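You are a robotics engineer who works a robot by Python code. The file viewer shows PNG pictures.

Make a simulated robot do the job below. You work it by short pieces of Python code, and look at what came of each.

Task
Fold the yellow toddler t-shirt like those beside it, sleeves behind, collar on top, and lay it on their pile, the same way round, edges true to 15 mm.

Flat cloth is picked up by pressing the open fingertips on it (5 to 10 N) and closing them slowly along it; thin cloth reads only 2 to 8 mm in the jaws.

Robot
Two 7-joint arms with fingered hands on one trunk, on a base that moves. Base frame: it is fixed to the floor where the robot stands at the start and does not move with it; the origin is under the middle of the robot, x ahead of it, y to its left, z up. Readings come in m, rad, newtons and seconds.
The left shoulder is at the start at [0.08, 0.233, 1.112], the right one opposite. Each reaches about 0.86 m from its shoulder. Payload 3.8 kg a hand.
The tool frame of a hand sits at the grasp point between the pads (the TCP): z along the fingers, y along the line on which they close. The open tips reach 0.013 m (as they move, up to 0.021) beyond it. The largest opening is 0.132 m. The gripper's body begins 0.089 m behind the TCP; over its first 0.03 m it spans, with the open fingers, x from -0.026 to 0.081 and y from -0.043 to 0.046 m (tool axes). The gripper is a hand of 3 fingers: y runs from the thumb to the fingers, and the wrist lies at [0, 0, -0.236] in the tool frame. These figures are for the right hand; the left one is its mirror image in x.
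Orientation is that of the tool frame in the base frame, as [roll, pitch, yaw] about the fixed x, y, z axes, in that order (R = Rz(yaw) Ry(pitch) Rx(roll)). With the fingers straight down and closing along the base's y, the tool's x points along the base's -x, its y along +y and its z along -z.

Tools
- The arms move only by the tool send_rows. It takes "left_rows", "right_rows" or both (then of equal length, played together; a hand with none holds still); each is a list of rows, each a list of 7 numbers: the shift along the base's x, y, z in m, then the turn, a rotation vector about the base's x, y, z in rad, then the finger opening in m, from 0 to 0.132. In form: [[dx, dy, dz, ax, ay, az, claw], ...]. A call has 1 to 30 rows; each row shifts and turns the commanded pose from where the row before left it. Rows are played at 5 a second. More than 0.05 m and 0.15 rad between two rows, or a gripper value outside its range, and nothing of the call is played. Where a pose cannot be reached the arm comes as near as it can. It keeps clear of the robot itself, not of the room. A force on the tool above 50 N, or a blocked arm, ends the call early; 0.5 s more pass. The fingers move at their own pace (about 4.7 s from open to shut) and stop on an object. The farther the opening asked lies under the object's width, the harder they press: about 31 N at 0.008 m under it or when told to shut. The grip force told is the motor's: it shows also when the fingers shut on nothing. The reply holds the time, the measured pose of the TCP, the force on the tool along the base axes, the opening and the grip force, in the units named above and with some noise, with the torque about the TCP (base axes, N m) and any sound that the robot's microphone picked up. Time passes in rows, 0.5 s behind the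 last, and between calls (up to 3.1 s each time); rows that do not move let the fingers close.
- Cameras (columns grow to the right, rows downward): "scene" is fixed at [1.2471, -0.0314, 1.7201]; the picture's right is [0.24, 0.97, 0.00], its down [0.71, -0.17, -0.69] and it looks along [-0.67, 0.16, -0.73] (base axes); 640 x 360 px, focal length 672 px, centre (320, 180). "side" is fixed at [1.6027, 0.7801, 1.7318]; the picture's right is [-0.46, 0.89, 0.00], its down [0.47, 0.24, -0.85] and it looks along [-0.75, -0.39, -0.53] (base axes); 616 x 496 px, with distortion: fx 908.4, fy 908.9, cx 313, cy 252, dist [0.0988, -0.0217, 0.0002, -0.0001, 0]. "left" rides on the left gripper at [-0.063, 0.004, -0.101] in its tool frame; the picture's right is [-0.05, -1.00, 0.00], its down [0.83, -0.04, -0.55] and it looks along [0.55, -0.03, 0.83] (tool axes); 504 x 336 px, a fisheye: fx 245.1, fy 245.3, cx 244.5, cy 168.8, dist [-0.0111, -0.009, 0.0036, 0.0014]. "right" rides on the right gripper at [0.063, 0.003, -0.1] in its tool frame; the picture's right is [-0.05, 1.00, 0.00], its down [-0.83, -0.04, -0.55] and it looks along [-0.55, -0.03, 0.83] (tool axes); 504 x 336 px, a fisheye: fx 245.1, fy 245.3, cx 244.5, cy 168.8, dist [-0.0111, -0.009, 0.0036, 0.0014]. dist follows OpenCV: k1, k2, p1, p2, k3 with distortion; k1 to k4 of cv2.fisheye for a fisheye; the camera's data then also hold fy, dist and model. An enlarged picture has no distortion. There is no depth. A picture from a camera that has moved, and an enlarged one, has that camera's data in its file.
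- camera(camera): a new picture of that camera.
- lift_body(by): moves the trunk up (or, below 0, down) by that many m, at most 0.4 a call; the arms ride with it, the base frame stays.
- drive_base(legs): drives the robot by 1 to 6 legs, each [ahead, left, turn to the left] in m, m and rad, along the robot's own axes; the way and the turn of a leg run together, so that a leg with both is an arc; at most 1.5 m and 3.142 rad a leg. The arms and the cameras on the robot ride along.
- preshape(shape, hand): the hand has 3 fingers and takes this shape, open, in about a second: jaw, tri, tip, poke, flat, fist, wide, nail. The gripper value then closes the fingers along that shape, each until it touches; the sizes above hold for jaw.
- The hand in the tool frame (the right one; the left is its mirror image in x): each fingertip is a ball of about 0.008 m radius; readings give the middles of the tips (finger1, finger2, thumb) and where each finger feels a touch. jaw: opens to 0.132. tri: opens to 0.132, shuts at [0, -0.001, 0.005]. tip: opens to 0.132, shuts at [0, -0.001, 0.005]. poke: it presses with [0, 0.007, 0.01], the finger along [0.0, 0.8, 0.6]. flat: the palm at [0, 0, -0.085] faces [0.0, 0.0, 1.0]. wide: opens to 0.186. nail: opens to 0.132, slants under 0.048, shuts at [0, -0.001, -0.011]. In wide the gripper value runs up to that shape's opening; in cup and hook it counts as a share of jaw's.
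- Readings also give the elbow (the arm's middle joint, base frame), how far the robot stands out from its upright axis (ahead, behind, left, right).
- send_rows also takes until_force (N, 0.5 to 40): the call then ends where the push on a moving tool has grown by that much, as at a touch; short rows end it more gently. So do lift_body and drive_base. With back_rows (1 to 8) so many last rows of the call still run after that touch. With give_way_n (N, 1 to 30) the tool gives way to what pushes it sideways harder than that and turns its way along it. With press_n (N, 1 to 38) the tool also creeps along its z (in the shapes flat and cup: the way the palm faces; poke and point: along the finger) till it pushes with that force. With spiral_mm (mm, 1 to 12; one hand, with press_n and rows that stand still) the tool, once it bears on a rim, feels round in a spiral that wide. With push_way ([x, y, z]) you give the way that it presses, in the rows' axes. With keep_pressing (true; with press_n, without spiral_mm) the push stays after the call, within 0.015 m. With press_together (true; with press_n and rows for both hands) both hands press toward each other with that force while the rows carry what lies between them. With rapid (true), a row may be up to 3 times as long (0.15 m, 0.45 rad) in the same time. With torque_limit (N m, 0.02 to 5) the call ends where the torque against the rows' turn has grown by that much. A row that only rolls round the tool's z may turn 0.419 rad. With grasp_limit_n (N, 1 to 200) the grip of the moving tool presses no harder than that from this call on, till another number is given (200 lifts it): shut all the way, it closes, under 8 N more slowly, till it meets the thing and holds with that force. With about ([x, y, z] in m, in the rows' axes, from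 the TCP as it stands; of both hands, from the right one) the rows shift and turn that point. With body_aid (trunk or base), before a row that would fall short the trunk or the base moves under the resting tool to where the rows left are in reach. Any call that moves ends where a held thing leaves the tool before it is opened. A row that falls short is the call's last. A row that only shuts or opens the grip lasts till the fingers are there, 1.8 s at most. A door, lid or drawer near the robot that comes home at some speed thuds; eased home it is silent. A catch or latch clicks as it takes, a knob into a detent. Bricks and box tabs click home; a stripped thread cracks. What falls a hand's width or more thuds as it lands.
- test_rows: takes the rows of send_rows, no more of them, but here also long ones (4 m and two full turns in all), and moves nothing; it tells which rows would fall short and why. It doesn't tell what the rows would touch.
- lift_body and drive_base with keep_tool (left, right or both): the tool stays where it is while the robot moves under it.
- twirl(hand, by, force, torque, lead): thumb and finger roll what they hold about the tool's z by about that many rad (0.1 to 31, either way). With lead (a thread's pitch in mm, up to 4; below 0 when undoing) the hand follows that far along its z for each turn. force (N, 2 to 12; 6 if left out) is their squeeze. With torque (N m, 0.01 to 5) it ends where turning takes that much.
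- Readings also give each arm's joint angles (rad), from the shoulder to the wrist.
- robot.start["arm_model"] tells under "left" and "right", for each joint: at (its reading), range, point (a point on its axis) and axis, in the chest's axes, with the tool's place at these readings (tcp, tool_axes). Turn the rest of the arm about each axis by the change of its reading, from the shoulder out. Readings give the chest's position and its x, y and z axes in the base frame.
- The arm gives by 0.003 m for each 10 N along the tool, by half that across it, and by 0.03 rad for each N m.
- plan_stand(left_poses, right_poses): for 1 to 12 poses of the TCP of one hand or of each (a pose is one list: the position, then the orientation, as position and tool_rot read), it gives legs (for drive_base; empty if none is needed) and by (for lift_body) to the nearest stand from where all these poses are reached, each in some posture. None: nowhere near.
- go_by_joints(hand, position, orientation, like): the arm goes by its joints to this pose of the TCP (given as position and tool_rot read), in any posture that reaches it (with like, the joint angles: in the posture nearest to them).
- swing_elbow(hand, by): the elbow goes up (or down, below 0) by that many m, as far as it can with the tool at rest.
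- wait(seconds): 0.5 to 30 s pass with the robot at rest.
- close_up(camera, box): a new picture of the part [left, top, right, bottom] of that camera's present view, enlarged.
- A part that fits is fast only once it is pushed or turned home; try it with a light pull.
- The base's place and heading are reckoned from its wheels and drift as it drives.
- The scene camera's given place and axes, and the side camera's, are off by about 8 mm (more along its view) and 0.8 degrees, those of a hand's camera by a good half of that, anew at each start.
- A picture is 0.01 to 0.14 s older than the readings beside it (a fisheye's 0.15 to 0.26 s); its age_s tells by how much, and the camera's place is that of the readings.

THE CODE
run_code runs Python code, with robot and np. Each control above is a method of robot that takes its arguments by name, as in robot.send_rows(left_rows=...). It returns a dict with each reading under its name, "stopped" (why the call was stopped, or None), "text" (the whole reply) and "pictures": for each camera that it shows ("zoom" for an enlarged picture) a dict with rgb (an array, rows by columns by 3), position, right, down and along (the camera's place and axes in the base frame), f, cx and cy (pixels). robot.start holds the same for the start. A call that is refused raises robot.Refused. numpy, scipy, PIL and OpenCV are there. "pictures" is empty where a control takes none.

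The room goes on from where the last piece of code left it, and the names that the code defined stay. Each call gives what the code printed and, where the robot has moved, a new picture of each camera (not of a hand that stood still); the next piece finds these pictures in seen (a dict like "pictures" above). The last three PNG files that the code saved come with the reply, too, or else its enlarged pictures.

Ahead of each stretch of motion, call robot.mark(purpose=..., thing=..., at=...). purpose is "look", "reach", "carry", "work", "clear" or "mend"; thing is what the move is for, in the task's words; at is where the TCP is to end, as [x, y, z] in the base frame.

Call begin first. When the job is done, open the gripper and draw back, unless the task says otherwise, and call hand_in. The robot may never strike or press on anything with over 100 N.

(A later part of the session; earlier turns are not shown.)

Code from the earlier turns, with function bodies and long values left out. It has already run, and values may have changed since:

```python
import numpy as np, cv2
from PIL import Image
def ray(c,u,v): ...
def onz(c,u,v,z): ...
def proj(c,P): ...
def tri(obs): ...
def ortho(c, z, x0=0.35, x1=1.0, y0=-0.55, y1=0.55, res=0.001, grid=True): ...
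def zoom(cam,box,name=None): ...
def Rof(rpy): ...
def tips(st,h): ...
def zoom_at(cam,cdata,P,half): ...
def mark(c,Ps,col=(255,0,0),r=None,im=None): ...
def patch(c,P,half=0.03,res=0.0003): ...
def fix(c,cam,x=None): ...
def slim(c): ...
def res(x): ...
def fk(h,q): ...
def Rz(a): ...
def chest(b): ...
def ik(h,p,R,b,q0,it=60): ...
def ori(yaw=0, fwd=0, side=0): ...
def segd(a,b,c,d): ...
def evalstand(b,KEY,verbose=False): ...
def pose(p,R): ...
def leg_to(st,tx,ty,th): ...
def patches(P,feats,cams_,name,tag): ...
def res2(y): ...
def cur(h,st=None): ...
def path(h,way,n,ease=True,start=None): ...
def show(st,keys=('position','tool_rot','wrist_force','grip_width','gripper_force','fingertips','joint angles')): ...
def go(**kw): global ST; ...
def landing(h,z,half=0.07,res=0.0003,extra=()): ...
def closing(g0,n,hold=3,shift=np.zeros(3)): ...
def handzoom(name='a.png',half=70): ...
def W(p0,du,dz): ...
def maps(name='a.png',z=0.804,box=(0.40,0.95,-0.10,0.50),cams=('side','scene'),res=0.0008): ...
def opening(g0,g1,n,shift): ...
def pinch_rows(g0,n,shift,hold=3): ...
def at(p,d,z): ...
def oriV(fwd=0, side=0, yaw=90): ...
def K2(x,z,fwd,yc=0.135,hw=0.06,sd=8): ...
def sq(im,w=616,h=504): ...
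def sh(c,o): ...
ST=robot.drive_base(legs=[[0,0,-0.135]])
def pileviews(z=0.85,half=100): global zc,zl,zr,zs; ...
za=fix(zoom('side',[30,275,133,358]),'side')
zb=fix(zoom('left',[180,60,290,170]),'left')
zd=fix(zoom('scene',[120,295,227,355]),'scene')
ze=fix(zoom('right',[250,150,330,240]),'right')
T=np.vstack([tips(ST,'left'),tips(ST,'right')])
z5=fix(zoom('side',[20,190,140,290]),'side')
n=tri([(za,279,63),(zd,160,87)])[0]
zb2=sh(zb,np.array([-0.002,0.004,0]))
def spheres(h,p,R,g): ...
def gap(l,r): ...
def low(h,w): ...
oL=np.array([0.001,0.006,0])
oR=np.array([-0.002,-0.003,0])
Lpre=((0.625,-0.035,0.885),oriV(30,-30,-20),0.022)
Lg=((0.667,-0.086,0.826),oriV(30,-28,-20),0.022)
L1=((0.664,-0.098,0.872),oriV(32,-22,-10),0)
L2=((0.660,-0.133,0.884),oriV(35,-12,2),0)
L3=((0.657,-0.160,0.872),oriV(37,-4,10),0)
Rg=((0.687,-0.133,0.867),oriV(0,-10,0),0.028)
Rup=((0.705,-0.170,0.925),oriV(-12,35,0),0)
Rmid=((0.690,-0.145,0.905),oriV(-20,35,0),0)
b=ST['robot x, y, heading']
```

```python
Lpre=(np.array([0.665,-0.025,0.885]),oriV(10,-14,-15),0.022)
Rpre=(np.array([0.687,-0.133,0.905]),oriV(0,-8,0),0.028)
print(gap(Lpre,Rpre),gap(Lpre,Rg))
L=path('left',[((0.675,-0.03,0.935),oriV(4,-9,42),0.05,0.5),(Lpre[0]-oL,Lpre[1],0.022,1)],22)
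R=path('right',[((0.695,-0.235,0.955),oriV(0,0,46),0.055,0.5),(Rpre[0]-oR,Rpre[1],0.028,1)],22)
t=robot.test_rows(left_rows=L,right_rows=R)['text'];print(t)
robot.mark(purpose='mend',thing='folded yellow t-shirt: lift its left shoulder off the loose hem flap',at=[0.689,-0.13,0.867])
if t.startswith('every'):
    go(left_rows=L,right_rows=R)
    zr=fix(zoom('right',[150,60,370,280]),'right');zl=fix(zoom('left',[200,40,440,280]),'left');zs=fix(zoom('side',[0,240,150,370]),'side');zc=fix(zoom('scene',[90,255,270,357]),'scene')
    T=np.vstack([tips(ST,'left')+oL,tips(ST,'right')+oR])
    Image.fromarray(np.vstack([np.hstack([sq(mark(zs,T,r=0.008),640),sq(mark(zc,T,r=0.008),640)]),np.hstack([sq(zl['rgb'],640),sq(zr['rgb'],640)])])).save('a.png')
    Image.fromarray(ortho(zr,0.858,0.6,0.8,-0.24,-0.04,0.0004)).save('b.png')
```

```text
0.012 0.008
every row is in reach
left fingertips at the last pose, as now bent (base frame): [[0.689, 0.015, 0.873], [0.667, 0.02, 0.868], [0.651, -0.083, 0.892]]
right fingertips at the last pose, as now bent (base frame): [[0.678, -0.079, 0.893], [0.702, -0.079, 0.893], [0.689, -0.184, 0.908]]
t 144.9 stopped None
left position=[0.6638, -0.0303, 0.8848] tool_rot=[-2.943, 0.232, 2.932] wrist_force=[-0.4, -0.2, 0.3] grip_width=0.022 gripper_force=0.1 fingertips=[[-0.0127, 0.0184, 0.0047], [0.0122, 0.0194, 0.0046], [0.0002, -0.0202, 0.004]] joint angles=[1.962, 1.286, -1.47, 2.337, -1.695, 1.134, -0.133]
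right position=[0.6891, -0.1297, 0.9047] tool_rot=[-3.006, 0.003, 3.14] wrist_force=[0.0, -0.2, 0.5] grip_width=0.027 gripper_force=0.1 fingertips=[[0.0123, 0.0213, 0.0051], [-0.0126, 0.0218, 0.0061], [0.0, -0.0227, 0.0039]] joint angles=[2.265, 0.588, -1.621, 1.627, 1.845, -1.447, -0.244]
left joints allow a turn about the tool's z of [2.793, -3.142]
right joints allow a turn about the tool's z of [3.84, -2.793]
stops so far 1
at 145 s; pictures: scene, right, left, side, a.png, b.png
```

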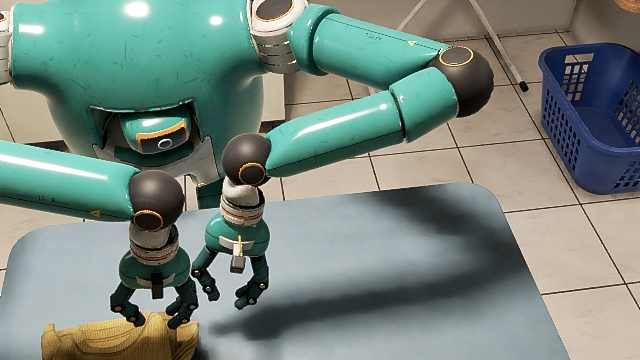

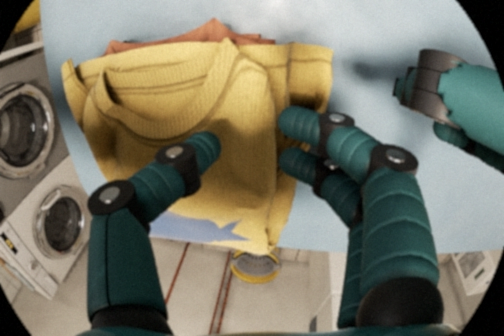

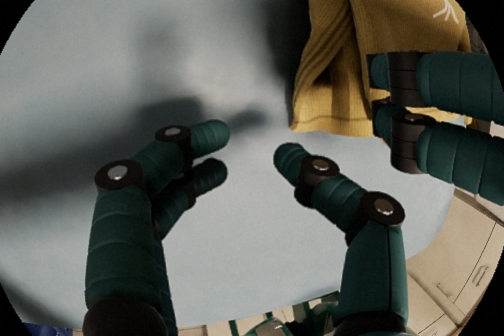

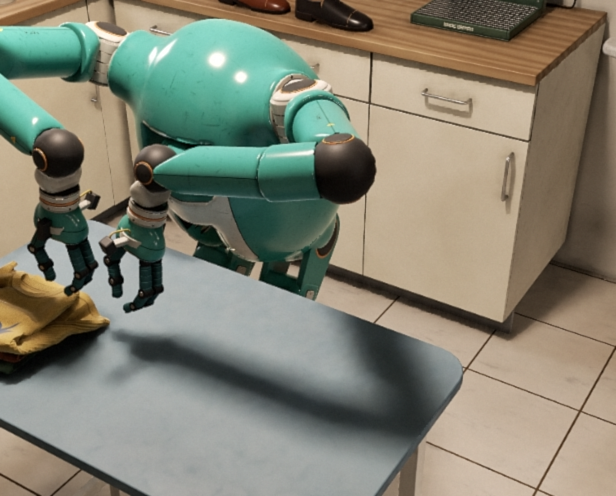

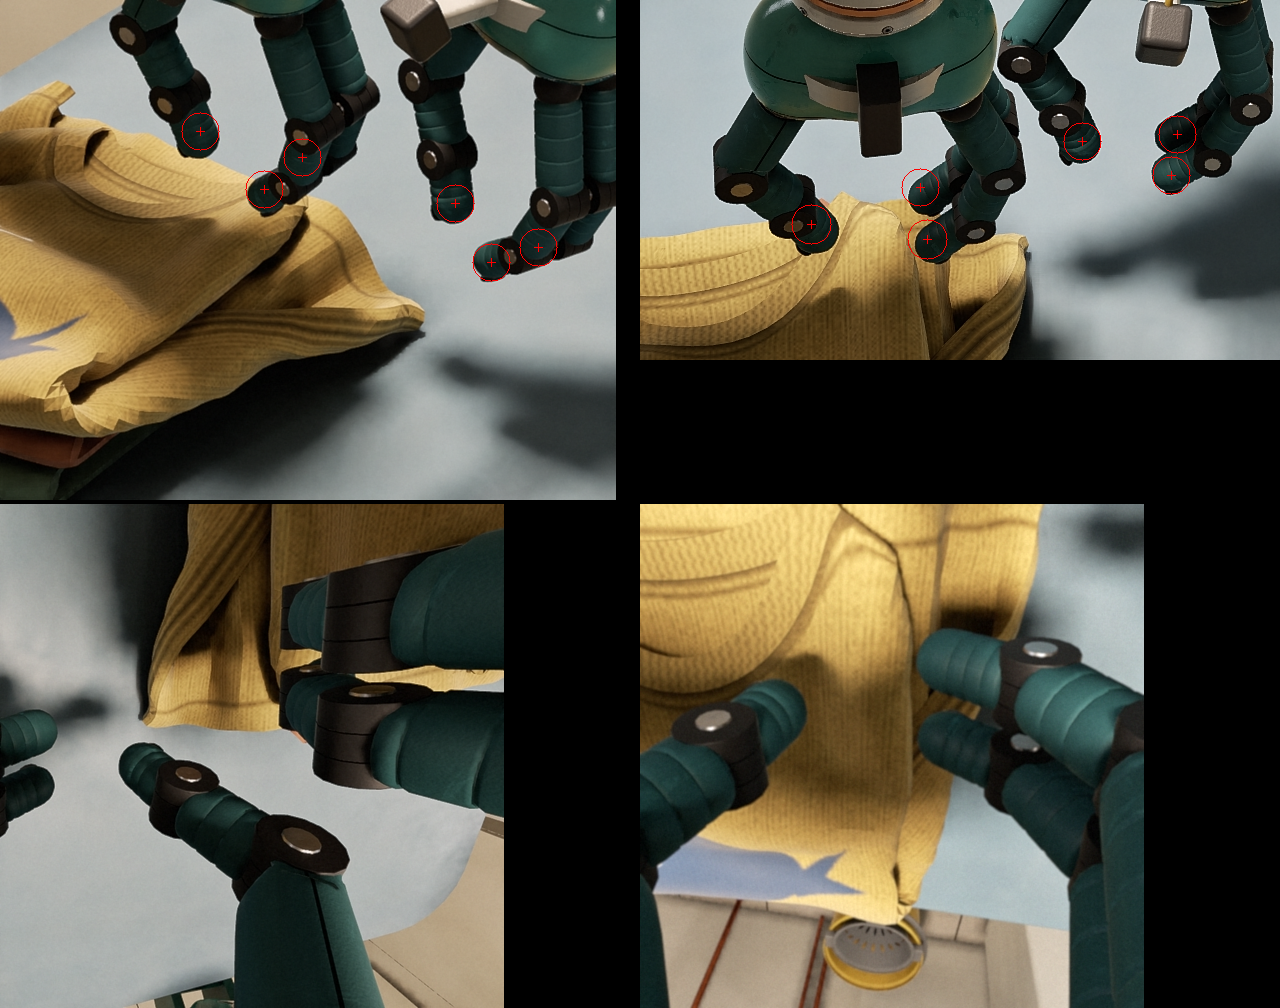

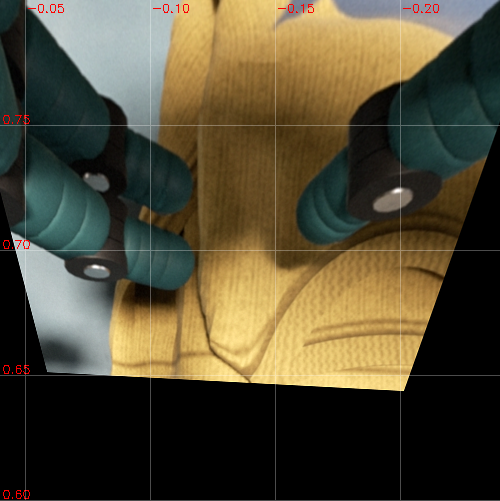

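```python
R=path('right',[((0.686,-0.1315,0.865),oriV(0,-10,0),0.028)],6)
go(right_rows=R)
a=zoom('right',[170,70,350,230])['rgb'];b=zoom('side',[10,265,130,360])['rgb'];Image.fromarray(np.hstack([sq(a,504),sq(b)])).save('a.png')
```

```text
t 146.6 stopped None
left position=[0.6637, -0.0307, 0.885] tool_rot=[-2.943, 0.231, 2.932] wrist_force=[-0.2, -0.3, 0.1] grip_width=0.022 gripper_force=0.1 fingertips=[[-0.0127, 0.0184, 0.0047], [0.0122, 0.0194, 0.0046], [0.0002, -0.0202, 0.004]] joint angles=[1.963, 1.286, -1.468, 2.337, -1.693, 1.136, -0.133]
right position=[0.6862, -0.1315, 0.8654] tool_rot=[-2.969, 0.0, 3.138] wrist_force=[0.0, -0.1, 0.3] grip_width=0.0273 gripper_force=0.0 fingertips=[[0.0121, 0.0224, 0.0041], [-0.0126, 0.0218, 0.0061], [0.0, -0.0227, 0.0039]] joint angles=[2.211, 0.543, -1.66, 1.62, 1.785, -1.424, -0.213]
right joints allow a turn about the tool's z of [3.84, -2.793]
stops so far 1
at 147 s; pictures: scene, right, side, a.png
```

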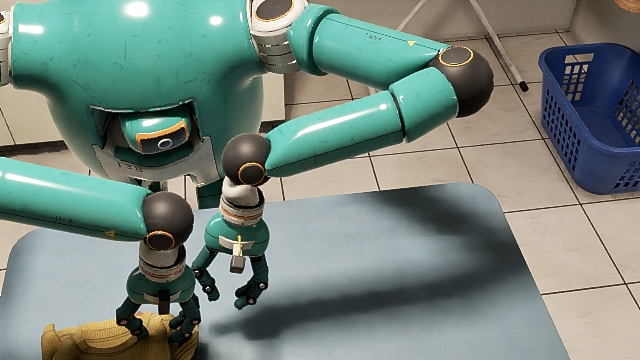

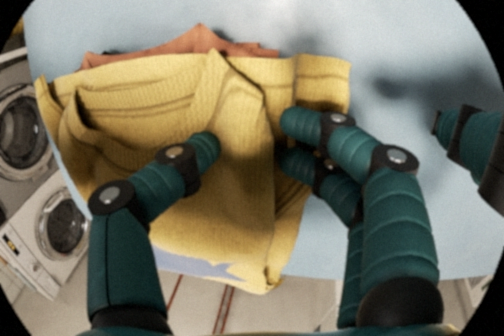

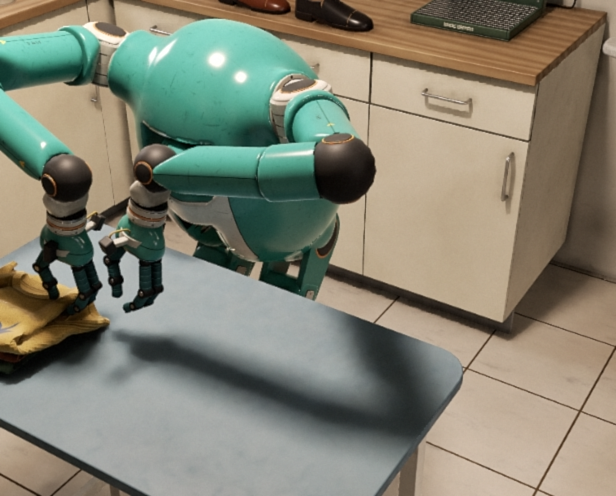

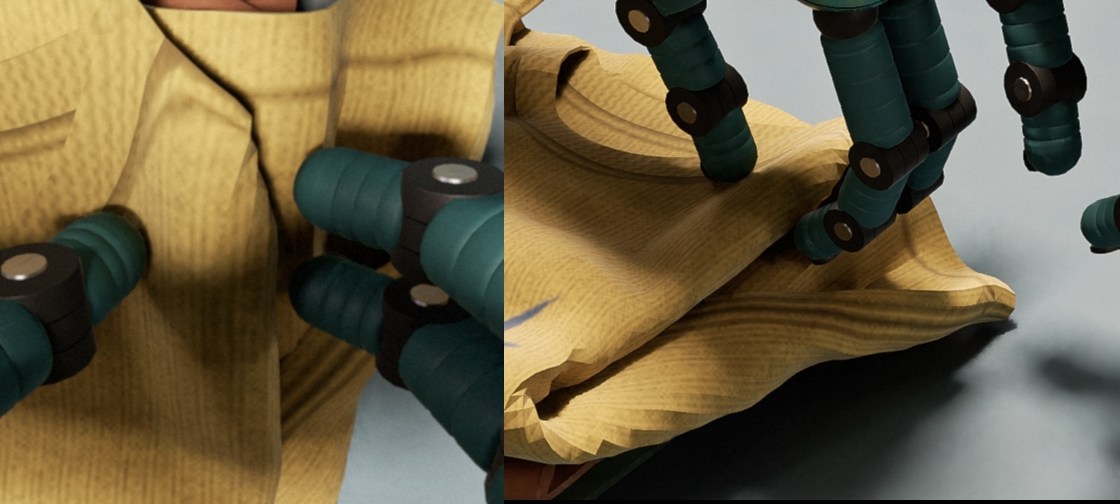

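```python
go(right_rows=pinch_rows(0.028,6,[0,-0.006,-0.002],3))
a=zoom('right',[170,70,350,230])['rgb']
print(ST['right_grip_width'])
if ST['right_grip_width']>0.004:
    R=path('right',[((0.688,-0.142,0.888),oriV(-3,3,0),0,0.45),((0.696,-0.160,0.912),oriV(-10,28,0),0,1)],12)
    go(right_rows=R)
b=zoom('side',[0,245,140,375])['rgb'];Image.fromarray(np.hstack([sq(a,504),sq(b)])).save('a.png')
zoom('scene',[60,265,230,360],'b.png')
robot.camera(camera='left');zoom('left',[240,0,440,180],'c.png')
```

```text
t 148.9 stopped None
left position=[0.6638, -0.0306, 0.885] tool_rot=[-2.943, 0.231, 2.932] wrist_force=[-0.3, -0.4, 0.3] grip_width=0.022 gripper_force=0.0 fingertips=[[-0.0127, 0.0184, 0.0047], [0.0122, 0.0194, 0.0046], [0.0002, -0.0202, 0.004]] joint angles=[1.963, 1.286, -1.468, 2.337, -1.693, 1.136, -0.133]
right position=[0.686, -0.1374, 0.8636] tool_rot=[-2.969, 0.0, 3.14] wrist_force=[0.1, -0.1, 0.8] grip_width=0.0081 gripper_force=30.9 fingertips=[[0.0119, 0.0065, 0.0033], [-0.0115, 0.007, 0.0028], [-0.0001, -0.0052, 0.0]] joint angles=[2.206, 0.559, -1.663, 1.637, 1.777, -1.419, -0.213]
left_mean force [-0.28, -0.32, 0.19]
right_mean force [0.09, -0.06, 0.86]
right joints allow a turn about the tool's z of [3.84, -2.793]
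stops so far 1
0.0081
t 151.7 stopped None
left position=[0.6638, -0.0307, 0.8851] tool_rot=[-2.943, 0.231, 2.932] wrist_force=[-0.1, -0.2, 0.1] grip_width=0.022 gripper_force=0.0 fingertips=[[-0.0127, 0.0184, 0.0047], [0.0122, 0.0194, 0.0046], [0.0002, -0.0202, 0.004]] joint angles=[1.96, 1.285, -1.47, 2.337, -1.696, 1.134, -0.133]
right position=[0.6958, -0.16, 0.9121] tool_rot=[2.65, -0.156, -3.058] wrist_force=[0.3, 0.2, 0.2] grip_width=0.0078 gripper_force=31.4 fingertips=[[0.0119, 0.0065, 0.0033], [-0.0115, 0.007, 0.0028], [-0.0001, -0.0052, 0.0]] joint angles=[1.944, 0.955, -1.395, 1.67, 2.117, -1.19, -0.716]
right joints allow a turn about the tool's z of [4.189, -2.443]
stops so far 1
at 152 s; pictures: scene, right, side, a.png, b.png, c.png
```

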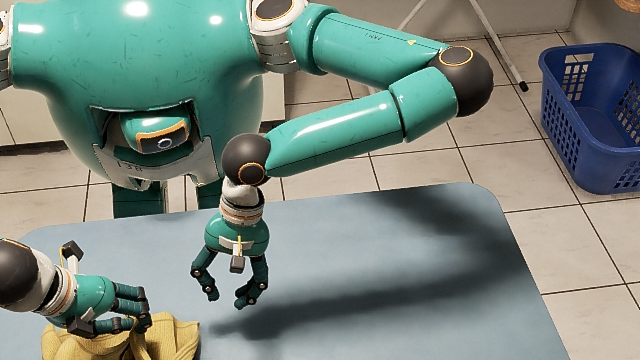

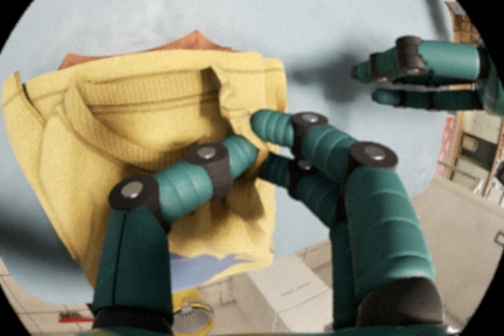

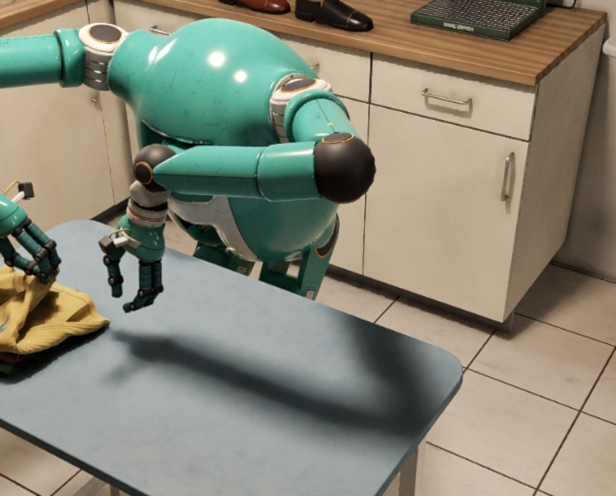

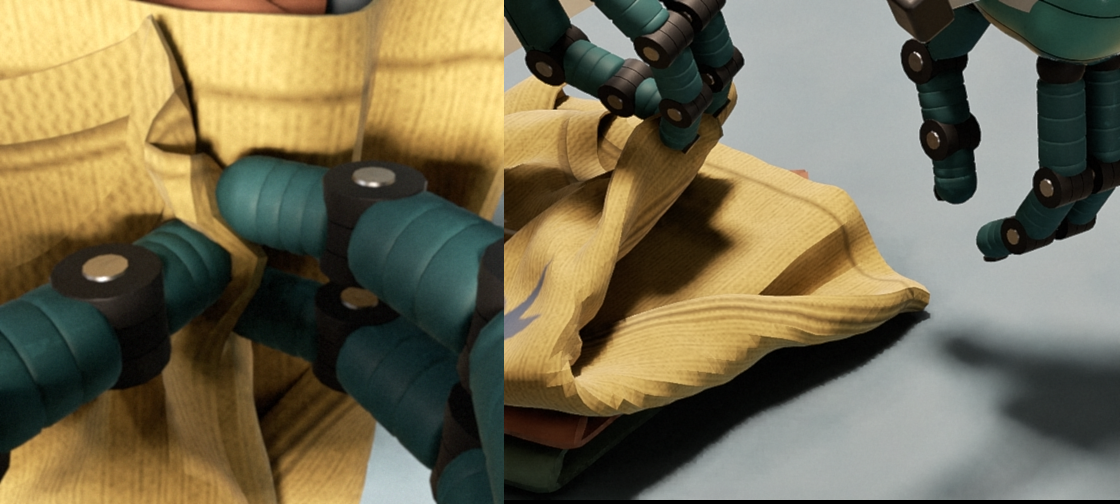

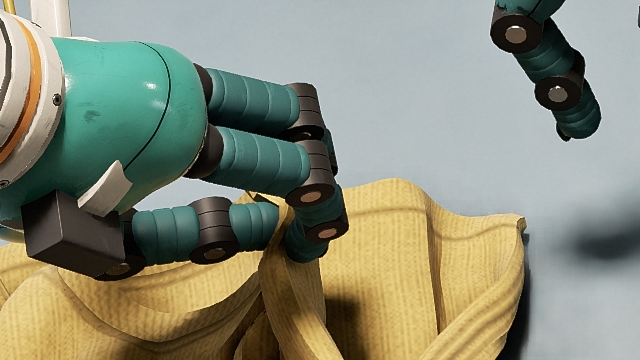

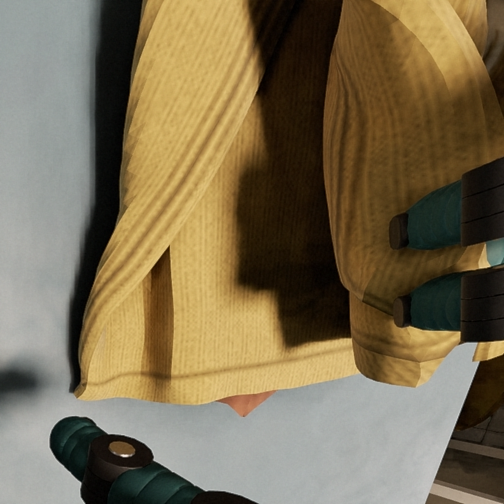

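```python
Lg=(np.array([0.672,-0.084,0.8275]),oriV(22,-24,-20),0.026)
print(spheres('left',*Lg)[0][[0,13,26]],low('left',Lg))
L=path('left',[(np.array([0.661,-0.066,0.862])-oL,oriV(17,-20,-18),0.026,0.55),(Lg[0]-oL,Lg[1],0.026,1)],10)
t=robot.test_rows(left_rows=L)['text'];print(t)
robot.mark(purpose='mend',thing='folded yellow t-shirt: fold the loose hem flap in',at=[0.662,-0.166,0.872])
if t.startswith('every'):
    go(left_rows=L)
    a=zoom('left',[160,70,340,240])['rgb'];b=zoom('side',[40,270,160,365])['rgb'];Image.fromarray(np.hstack([sq(a,504),sq(b)])).save('a.png');zoom('scene',[140,285,260,355],'b.png')
```

```text
[[ 0.6911 -0.0683  0.8231]
 [ 0.6702 -0.0643  0.812 ]
 [ 0.6671 -0.1055  0.829 ]] 0.803
every row is in reach
left fingertips at the last pose, as now bent (base frame): [[0.69, -0.076, 0.824], [0.669, -0.072, 0.813], [0.667, -0.11, 0.83]]
t 154.0 stopped None
left position=[0.6712, -0.0895, 0.8277] tool_rot=[-2.843, 0.476, 2.944] wrist_force=[-0.3, 0.2, 0.6] grip_width=0.0258 gripper_force=0.1 fingertips=[[-0.0119, 0.0209, 0.0047], [0.0124, 0.0215, 0.0053], [0.0001, -0.0225, 0.0041]] joint angles=[1.778, 1.098, -1.532, 2.382, -2.318, 1.093, 0.194]
right position=[0.6958, -0.1597, 0.9123] tool_rot=[2.651, -0.156, -3.058] wrist_force=[0.1, 0.1, 0.0] grip_width=0.0078 gripper_force=31.0 fingertips=[[0.0119, 0.0065, 0.0033], [-0.0115, 0.007, 0.0028], [-0.0001, -0.0052, 0.0]] joint angles=[1.948, 0.955, -1.395, 1.67, 2.117, -1.192, -0.714]
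left joints allow a turn about the tool's z of [4.189, -4.014]
stops so far 1
at 154 s; pictures: scene, left, side, a.png, b.png
```

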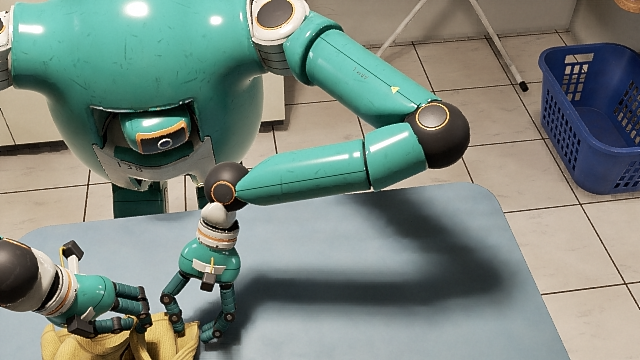

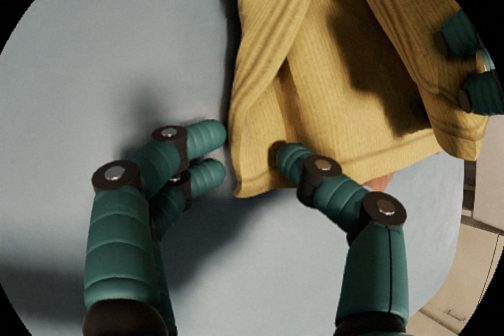

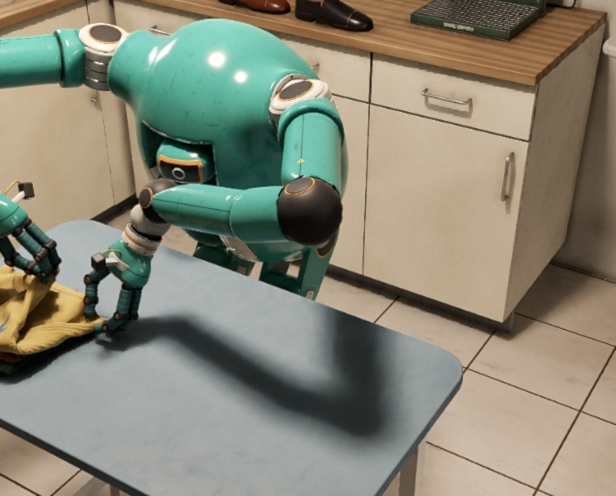

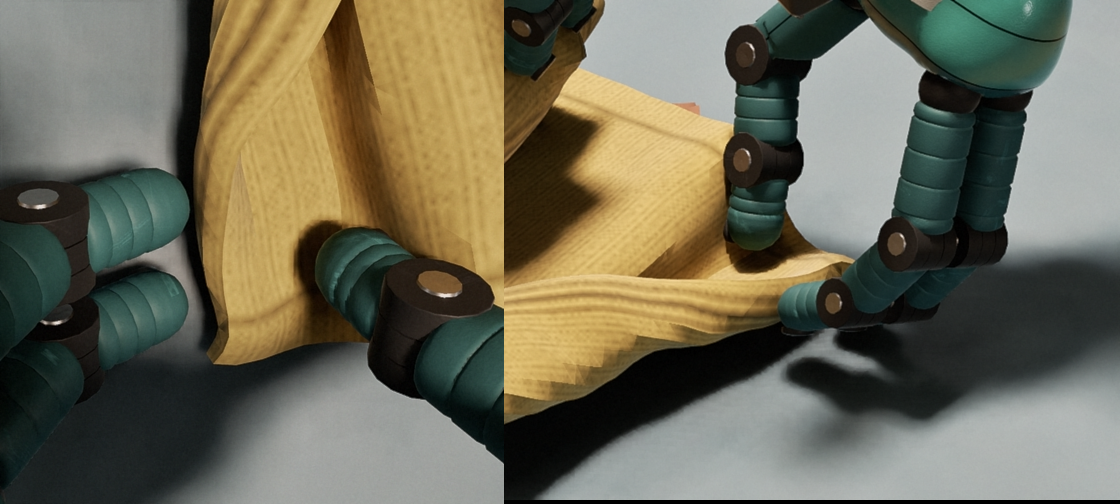

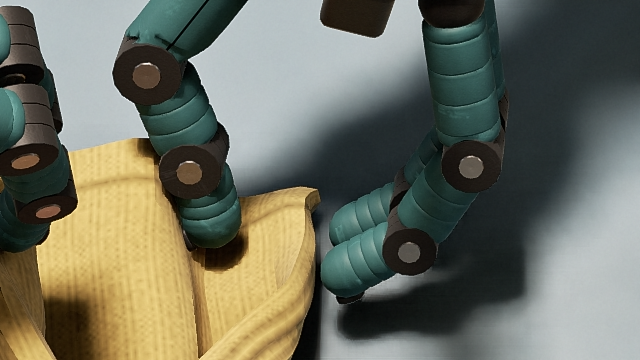

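```python
yl=cur('left')[1][:,1]
go(left_rows=pinch_rows(0.026,6,-0.008*yl+[0,0,-0.005],3))
a=zoom('left',[160,70,340,240])['rgb']
if ST['left_grip_width']>0.0025:
    L=path('left',[(np.array([0.669,-0.088,0.852])-oL,oriV(24,-22,-14),0,0.5),(np.array([0.666,-0.108,0.880])-oL,oriV(28,-17,-6),0,1)],9)
    go(left_rows=L)
b=zoom('side',[20,255,150,365])['rgb'];Image.fromarray(np.hstack([sq(a,504),sq(b)])).save('a.png');zoom('scene',[110,270,250,355],'b.png');zoom('left',[160,20,400,240],'c.png')
```

```text
t 156.1 stopped None
left position=[0.6696, -0.0974, 0.825] tool_rot=[-2.843, 0.476, 2.944] wrist_force=[-0.1, -0.5, 0.3] grip_width=0.0043 gripper_force=31.0 fingertips=[[-0.0113, 0.0048, 0.0018], [0.0113, 0.006, 0.0027], [0.0002, -0.0039, 0.0014]] joint angles=[1.773, 1.066, -1.529, 2.372, -2.328, 1.11, 0.208]
right position=[0.6958, -0.1598, 0.9122] tool_rot=[2.651, -0.156, -3.058] wrist_force=[0.1, 0.2, 0.2] grip_width=0.0078 gripper_force=31.2 fingertips=[[0.0119, 0.0065, 0.0033], [-0.0115, 0.007, 0.0028], [-0.0001, -0.0052, 0.0]] joint angles=[1.946, 0.955, -1.395, 1.67, 2.117, -1.192, -0.714]
left_mean force [-0.11, -0.43, 0.3]
right_mean force [0.1, 0.13, 0.08]
left joints allow a turn about the tool's z of [4.189, -4.014]
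stops so far 1
t 158.6 stopped None
left position=[0.6647, -0.1139, 0.8799] tool_rot=[-2.861, 0.499, -3.096] wrist_force=[-0.1, -0.2, 0.1] grip_width=0.0041 gripper_force=30.9 fingertips=[[-0.0118, 0.0038, 0.0019], [0.0113, 0.006, 0.0027], [0.0002, -0.0039, 0.0014]] joint angles=[1.902, 0.929, -1.438, 2.393, -2.201, 1.41, 0.515]
right position=[0.6957, -0.1598, 0.912] tool_rot=[2.651, -0.156, -3.058] wrist_force=[0.3, 0.0, 0.4] grip_width=0.0078 gripper_force=30.3 fingertips=[[0.0119, 0.0065, 0.0033], [-0.0115, 0.007, 0.0028], [-0.0001, -0.0052, 0.0]] joint angles=[1.941, 0.951, -1.396, 1.669, 2.115, -1.189, -0.716]
left joints allow a turn about the tool's z of [4.538, -2.967]
stops so far 1
at 160 s; pictures: scene, left, side, a.png, b.png, c.png
```

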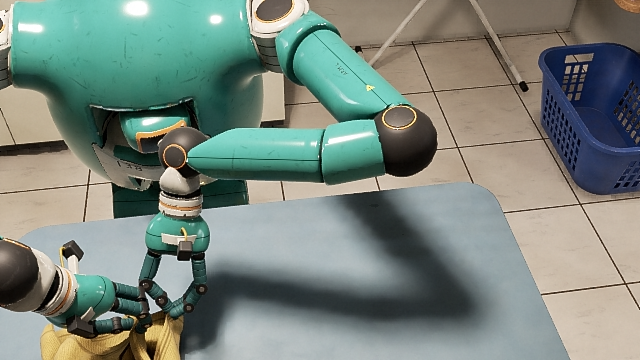

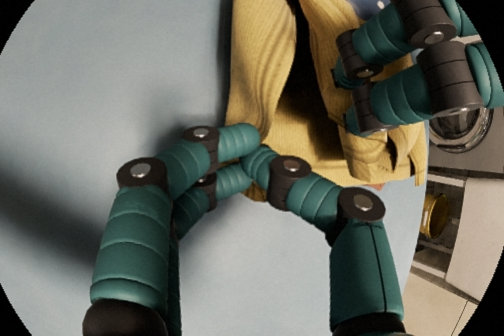

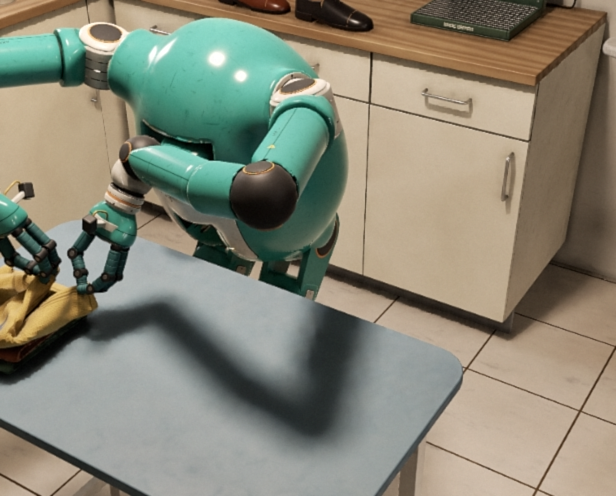

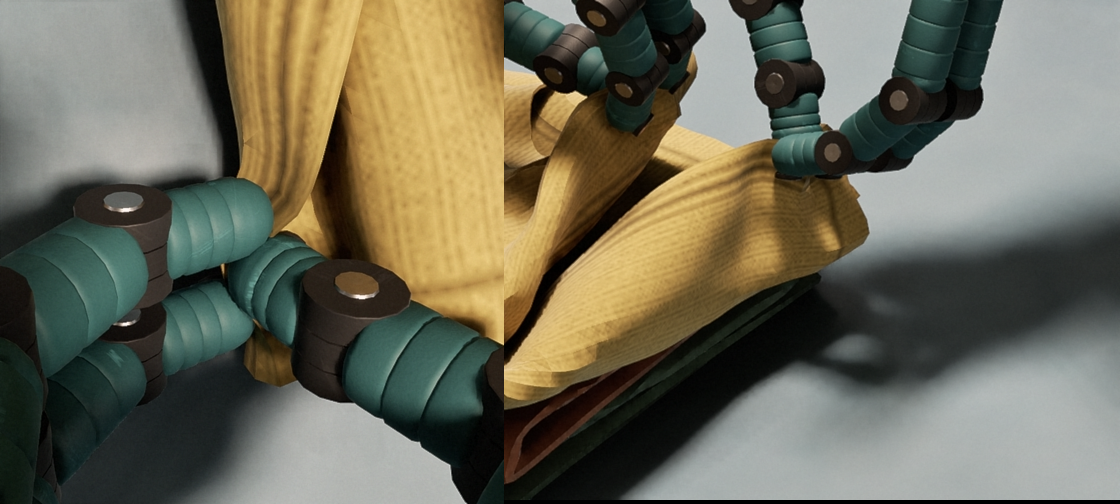

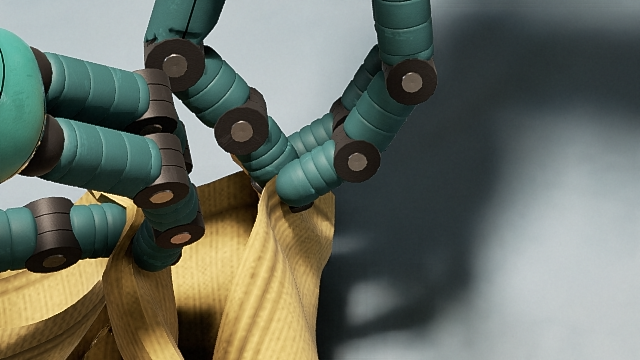

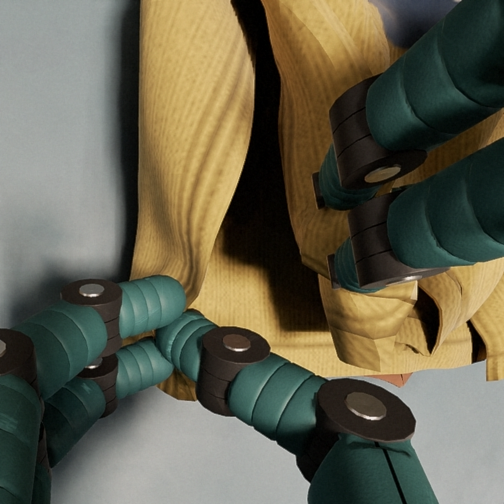

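```python
L2=(np.array([0.663,-0.138,0.882]),oriV(34,-10,0),0)
L3=(np.array([0.662,-0.164,0.872]),oriV(40,-2,4),0)
Rup=(np.array([0.701,-0.168,0.919]),oriV(-14,34,0),0)
print(gap(L2,Rup),gap(L3,Rup),low('left',L3))
L=path('left',[(L2[0]-oL,L2[1],0),(L3[0]-oL,L3[1],0)],12);R=path('right',[(Rup[0],Rup[1],0,0.5),(Rup[0],Rup[1],0,1)],12)
t=robot.test_rows(left_rows=L,right_rows=R)['text'];print(t)
if t.startswith('every') and gap(L3,Rup)>0.008:
    go(left_rows=L,right_rows=R)
    zs=fix(zoom('side',[0,255,130,375],'a.png'),'side');zc=fix(zoom('scene',[90,275,230,360],'b.png'),'scene');zl=fix(zoom('left',[130,20,390,260],'c.png'),'left')
```

```text
0.021 0.024 0.851
every row is in reach
left fingertips at the last pose, as now bent (base frame): [[0.671, -0.165, 0.878], [0.653, -0.165, 0.861], [0.662, -0.174, 0.871]]
right fingertips at the last pose, as now bent (base frame): [[0.689, -0.163, 0.923], [0.712, -0.159, 0.918], [0.701, -0.173, 0.915]]
t 165.8 stopped None
left position=[0.6601, -0.1692, 0.8714] tool_rot=[-3.032, 0.691, -3.019] wrist_force=[-0.3, -0.3, 0.4] grip_width=0.0041 gripper_force=31.1 fingertips=[[-0.0118, 0.0038, 0.0019], [0.0113, 0.006, 0.0027], [0.0002, -0.0039, 0.0014]] joint angles=[2.039, 0.504, -1.56, 2.168, -2.204, 1.738, 0.773]
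right position=[0.7013, -0.1686, 0.918] tool_rot=[2.532, -0.203, -3.007] wrist_force=[0.0, -0.1, 0.2] grip_width=0.0078 gripper_force=30.9 fingertips=[[0.0119, 0.0065, 0.0033], [-0.0115, 0.007, 0.0028], [-0.0001, -0.0051, -0.0002]] joint angles=[1.869, 0.963, -1.332, 1.583, 2.224, -1.239, -0.862]
left joints allow a turn about the tool's z of [4.189, -2.443]
right joints allow a turn about the tool's z of [4.189, -2.269]
stops so far 1
at 167 s; pictures: scene, right, left, side, a.png, b.png, c.png
```

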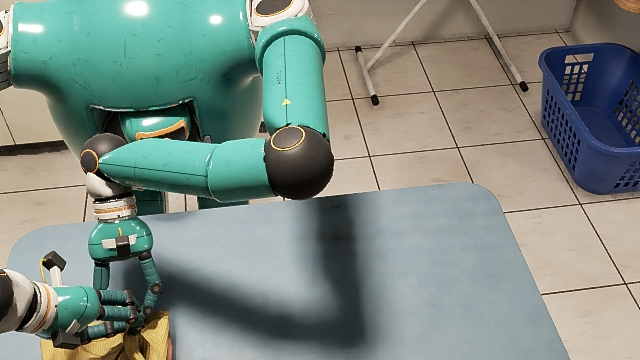

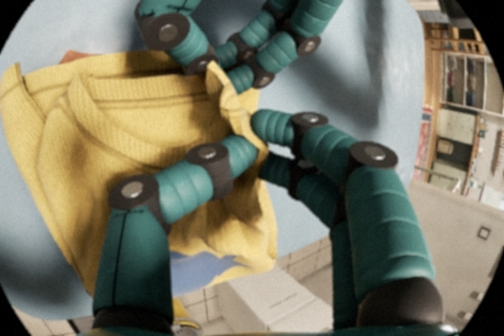

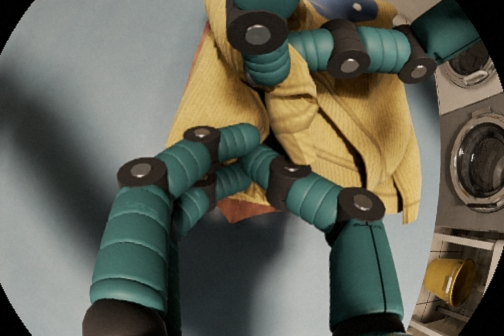

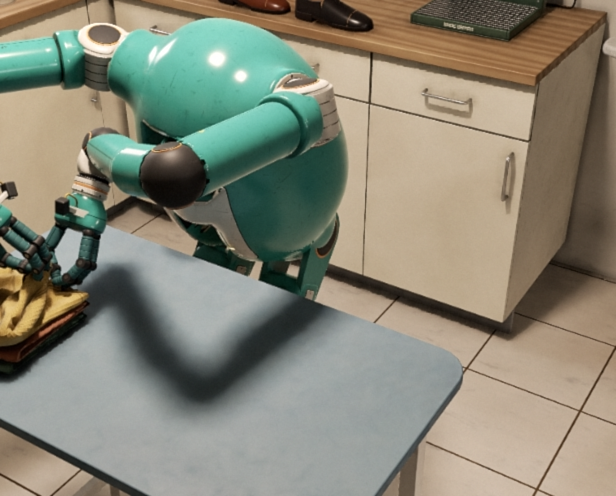

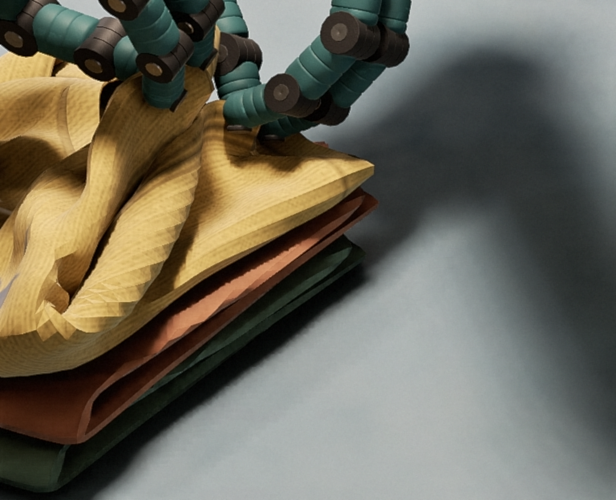

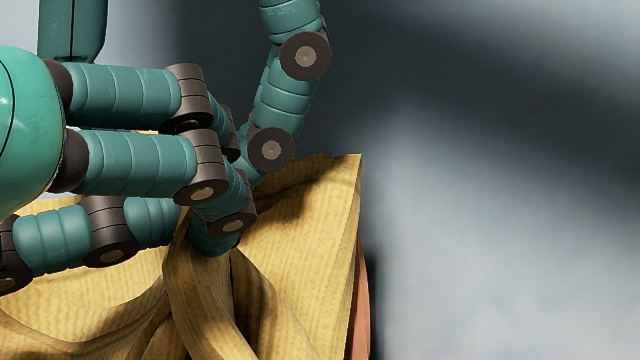

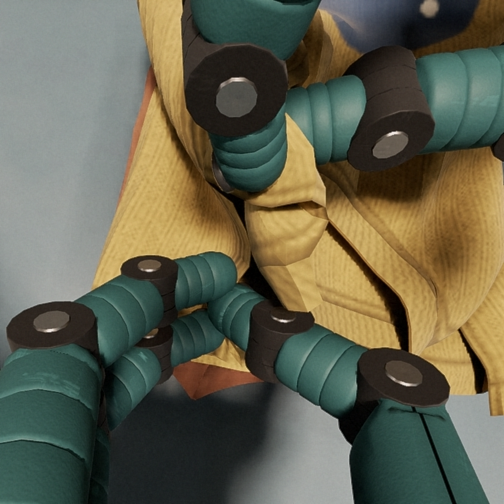

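```python
pl,Rl=cur('left')
Rm=(np.array([0.697,-0.150,0.906]),oriV(-16,30,0),0)
print(gap((pl+oL,Rl,0.004),Rm),gap((pl+oL+[-0.006,0,0.002],Rl,0.016),Rm))
L=path('left',[(pl,Rl,0,0.3),(pl+[-0.003,0.001,0.002],Rl,0.015,0.55),(pl+[-0.026,0.006,0.012],Rl,0.018,0.8),(pl+[-0.04,0.02,0.03],oriV(32,-6,4),0.018,1)],15,ease=False)
L[:4]=[[0,0,0,0,0,0,0.0]]*4
R=path('right',[(Rm[0],Rm[1],0)],5)+[[0,0,0,0,0,0,0.0]]*10
t=robot.test_rows(left_rows=L,right_rows=R)['text'];print(t)
if t.startswith('every'):
    go(left_rows=L,right_rows=R)
    zs=fix(zoom('side',[0,255,130,375],'a.png'),'side');zc=fix(zoom('scene',[90,275,230,360],'b.png'),'scene');zl=fix(zoom('left',[170,0,430,220],'c.png'),'left')
```

```text
0.013 0.016
every row is in reach
left fingertips at the last pose, as now bent (base frame): [[0.632, -0.145, 0.906], [0.612, -0.146, 0.892], [0.622, -0.154, 0.901]]
right fingertips at the last pose, as now bent (base frame): [[0.685, -0.144, 0.911], [0.708, -0.141, 0.905], [0.697, -0.154, 0.904]]
t 173.5 stopped None
left position=[0.6205, -0.1493, 0.9023] tool_rot=[-2.981, 0.55, -3.002] wrist_force=[-0.1, -0.2, 0.4] grip_width=0.0177 gripper_force=0.1 fingertips=[[-0.0127, 0.0177, 0.0049], [0.0116, 0.0164, 0.0057], [-0.0005, -0.0185, 0.0049]] joint angles=[2.159, 0.62, -1.515, 2.32, -1.993, 1.614, 0.857]
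right position=[0.6976, -0.1503, 0.9074] tool_rot=[2.597, -0.237, -2.995] wrist_force=[0.0, 0.2, 0.2] grip_width=0.0078 gripper_force=31.0 fingertips=[[0.0119, 0.0065, 0.0033], [-0.0115, 0.007, 0.0028], [-0.0001, -0.0051, -0.0002]] joint angles=[1.899, 0.881, -1.361, 1.543, 2.192, -1.274, -0.813]
left joints allow a turn about the tool's z of [4.189, -2.269]
right joints allow a turn about the tool's z of [4.189, -2.269]
stops so far 1
at 174 s; pictures: scene, right, left, side, a.png, b.png, c.png
```

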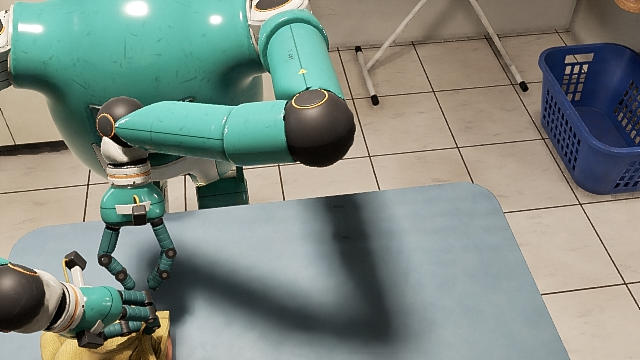

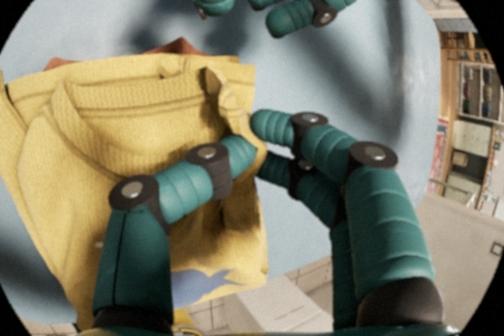

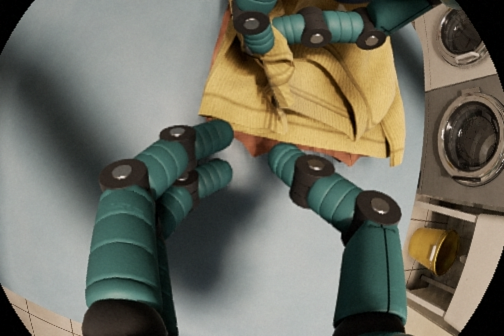

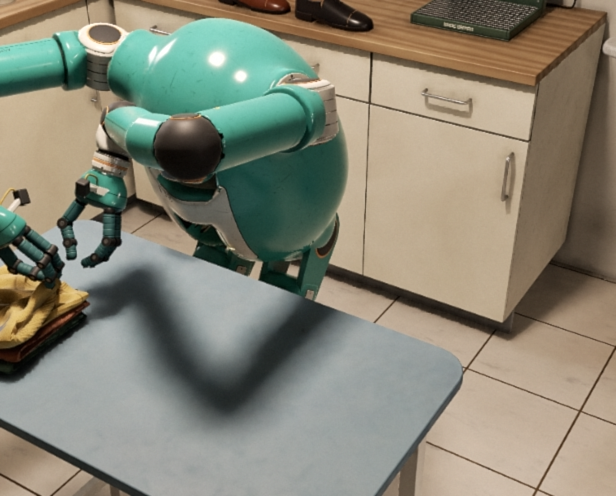

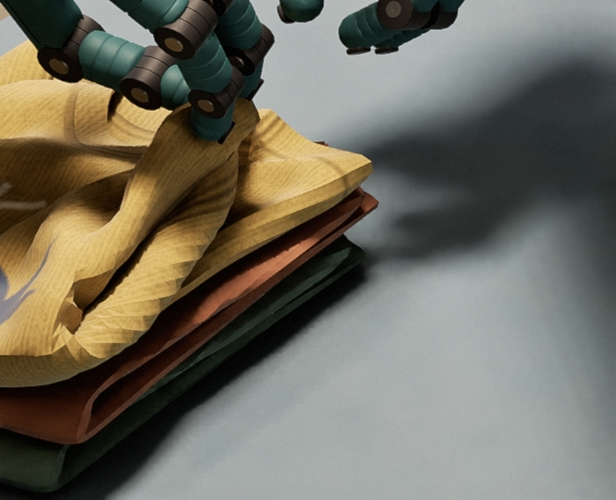

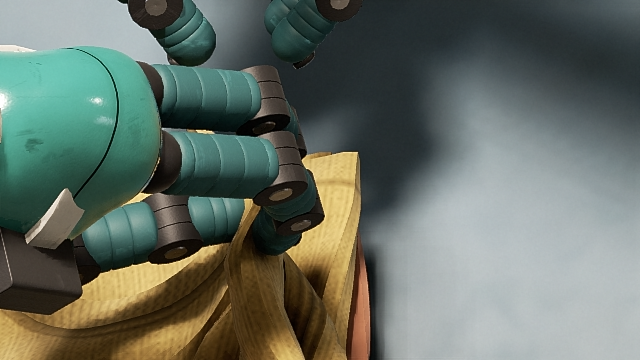

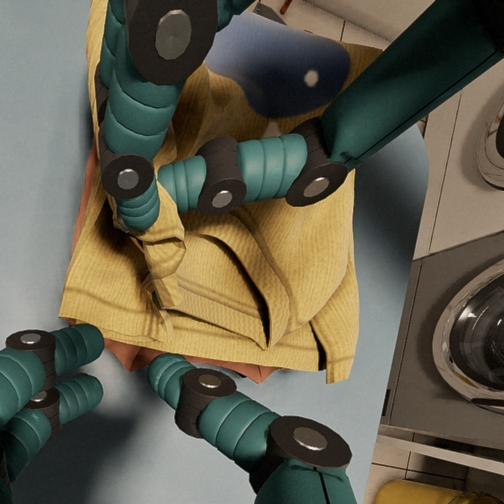

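```python
L=path('left',[((0.62,-0.07,0.935),oriV(18,-10,4),0.03,0.4),((0.63,0.02,0.96),oriV(8,-8,4),0.04,1)],15)
R=path('right',[((0.696,-0.147,0.906),oriV(-15,28,0),0,0.2),((0.685,-0.129,0.892),oriV(-5,10,0),0,0.65),((0.679,-0.129,0.874),oriV(0,-6,0),0,1)],15)
t=robot.test_rows(left_rows=L,right_rows=R)['text'];print(t)
robot.mark(purpose='mend',thing='folded yellow t-shirt: lay its left shoulder back',at=[0.679,-0.129,0.874])
if t.startswith('every'):
    go(left_rows=L,right_rows=R)
    zs=fix(zoom('side',[0,255,130,375],'a.png'),'side');zc=fix(zoom('scene',[30,265,210,360],'b.png'),'scene');zr=fix(zoom('right',[20,10,330,300],'c.png'),'right')
```

```text
every row is in reach
left fingertips at the last pose, as now bent (base frame): [[0.642, 0.037, 0.953], [0.618, 0.034, 0.95], [0.632, 0.001, 0.958]]
right fingertips at the last pose, as now bent (base frame): [[0.666, -0.122, 0.87], [0.69, -0.122, 0.87], [0.678, -0.133, 0.874]]
t 177.0 stopped None
left position=[0.6306, 0.0193, 0.9593] tool_rot=[-2.986, 0.129, -3.049] wrist_force=[-0.3, -0.5, 0.2] grip_width=0.038 gripper_force=0.2 fingertips=[[-0.0124, 0.0274, 0.0059], [0.0125, 0.0273, 0.0056], [0.0006, -0.0292, 0.0039]] joint angles=[2.049, 1.44, -1.281, 2.407, -1.382, 1.367, 0.089]
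right position=[0.6787, -0.1286, 0.8736] tool_rot=[-3.034, 0.005, 3.141] wrist_force=[-0.1, 0.0, 0.4] grip_width=0.0078 gripper_force=31.4 fingertips=[[0.0119, 0.0065, 0.0033], [-0.0115, 0.007, 0.0028], [0.0001, -0.0058, 0.0004]] joint angles=[2.231, 0.592, -1.662, 1.686, 1.805, -1.358, -0.201]
left joints allow a turn about the tool's z of [3.142, -2.967]
right joints allow a turn about the tool's z of [3.84, -2.793]
stops so far 1
at 177 s; pictures: scene, right, left, side, a.png, b.png, c.png
```

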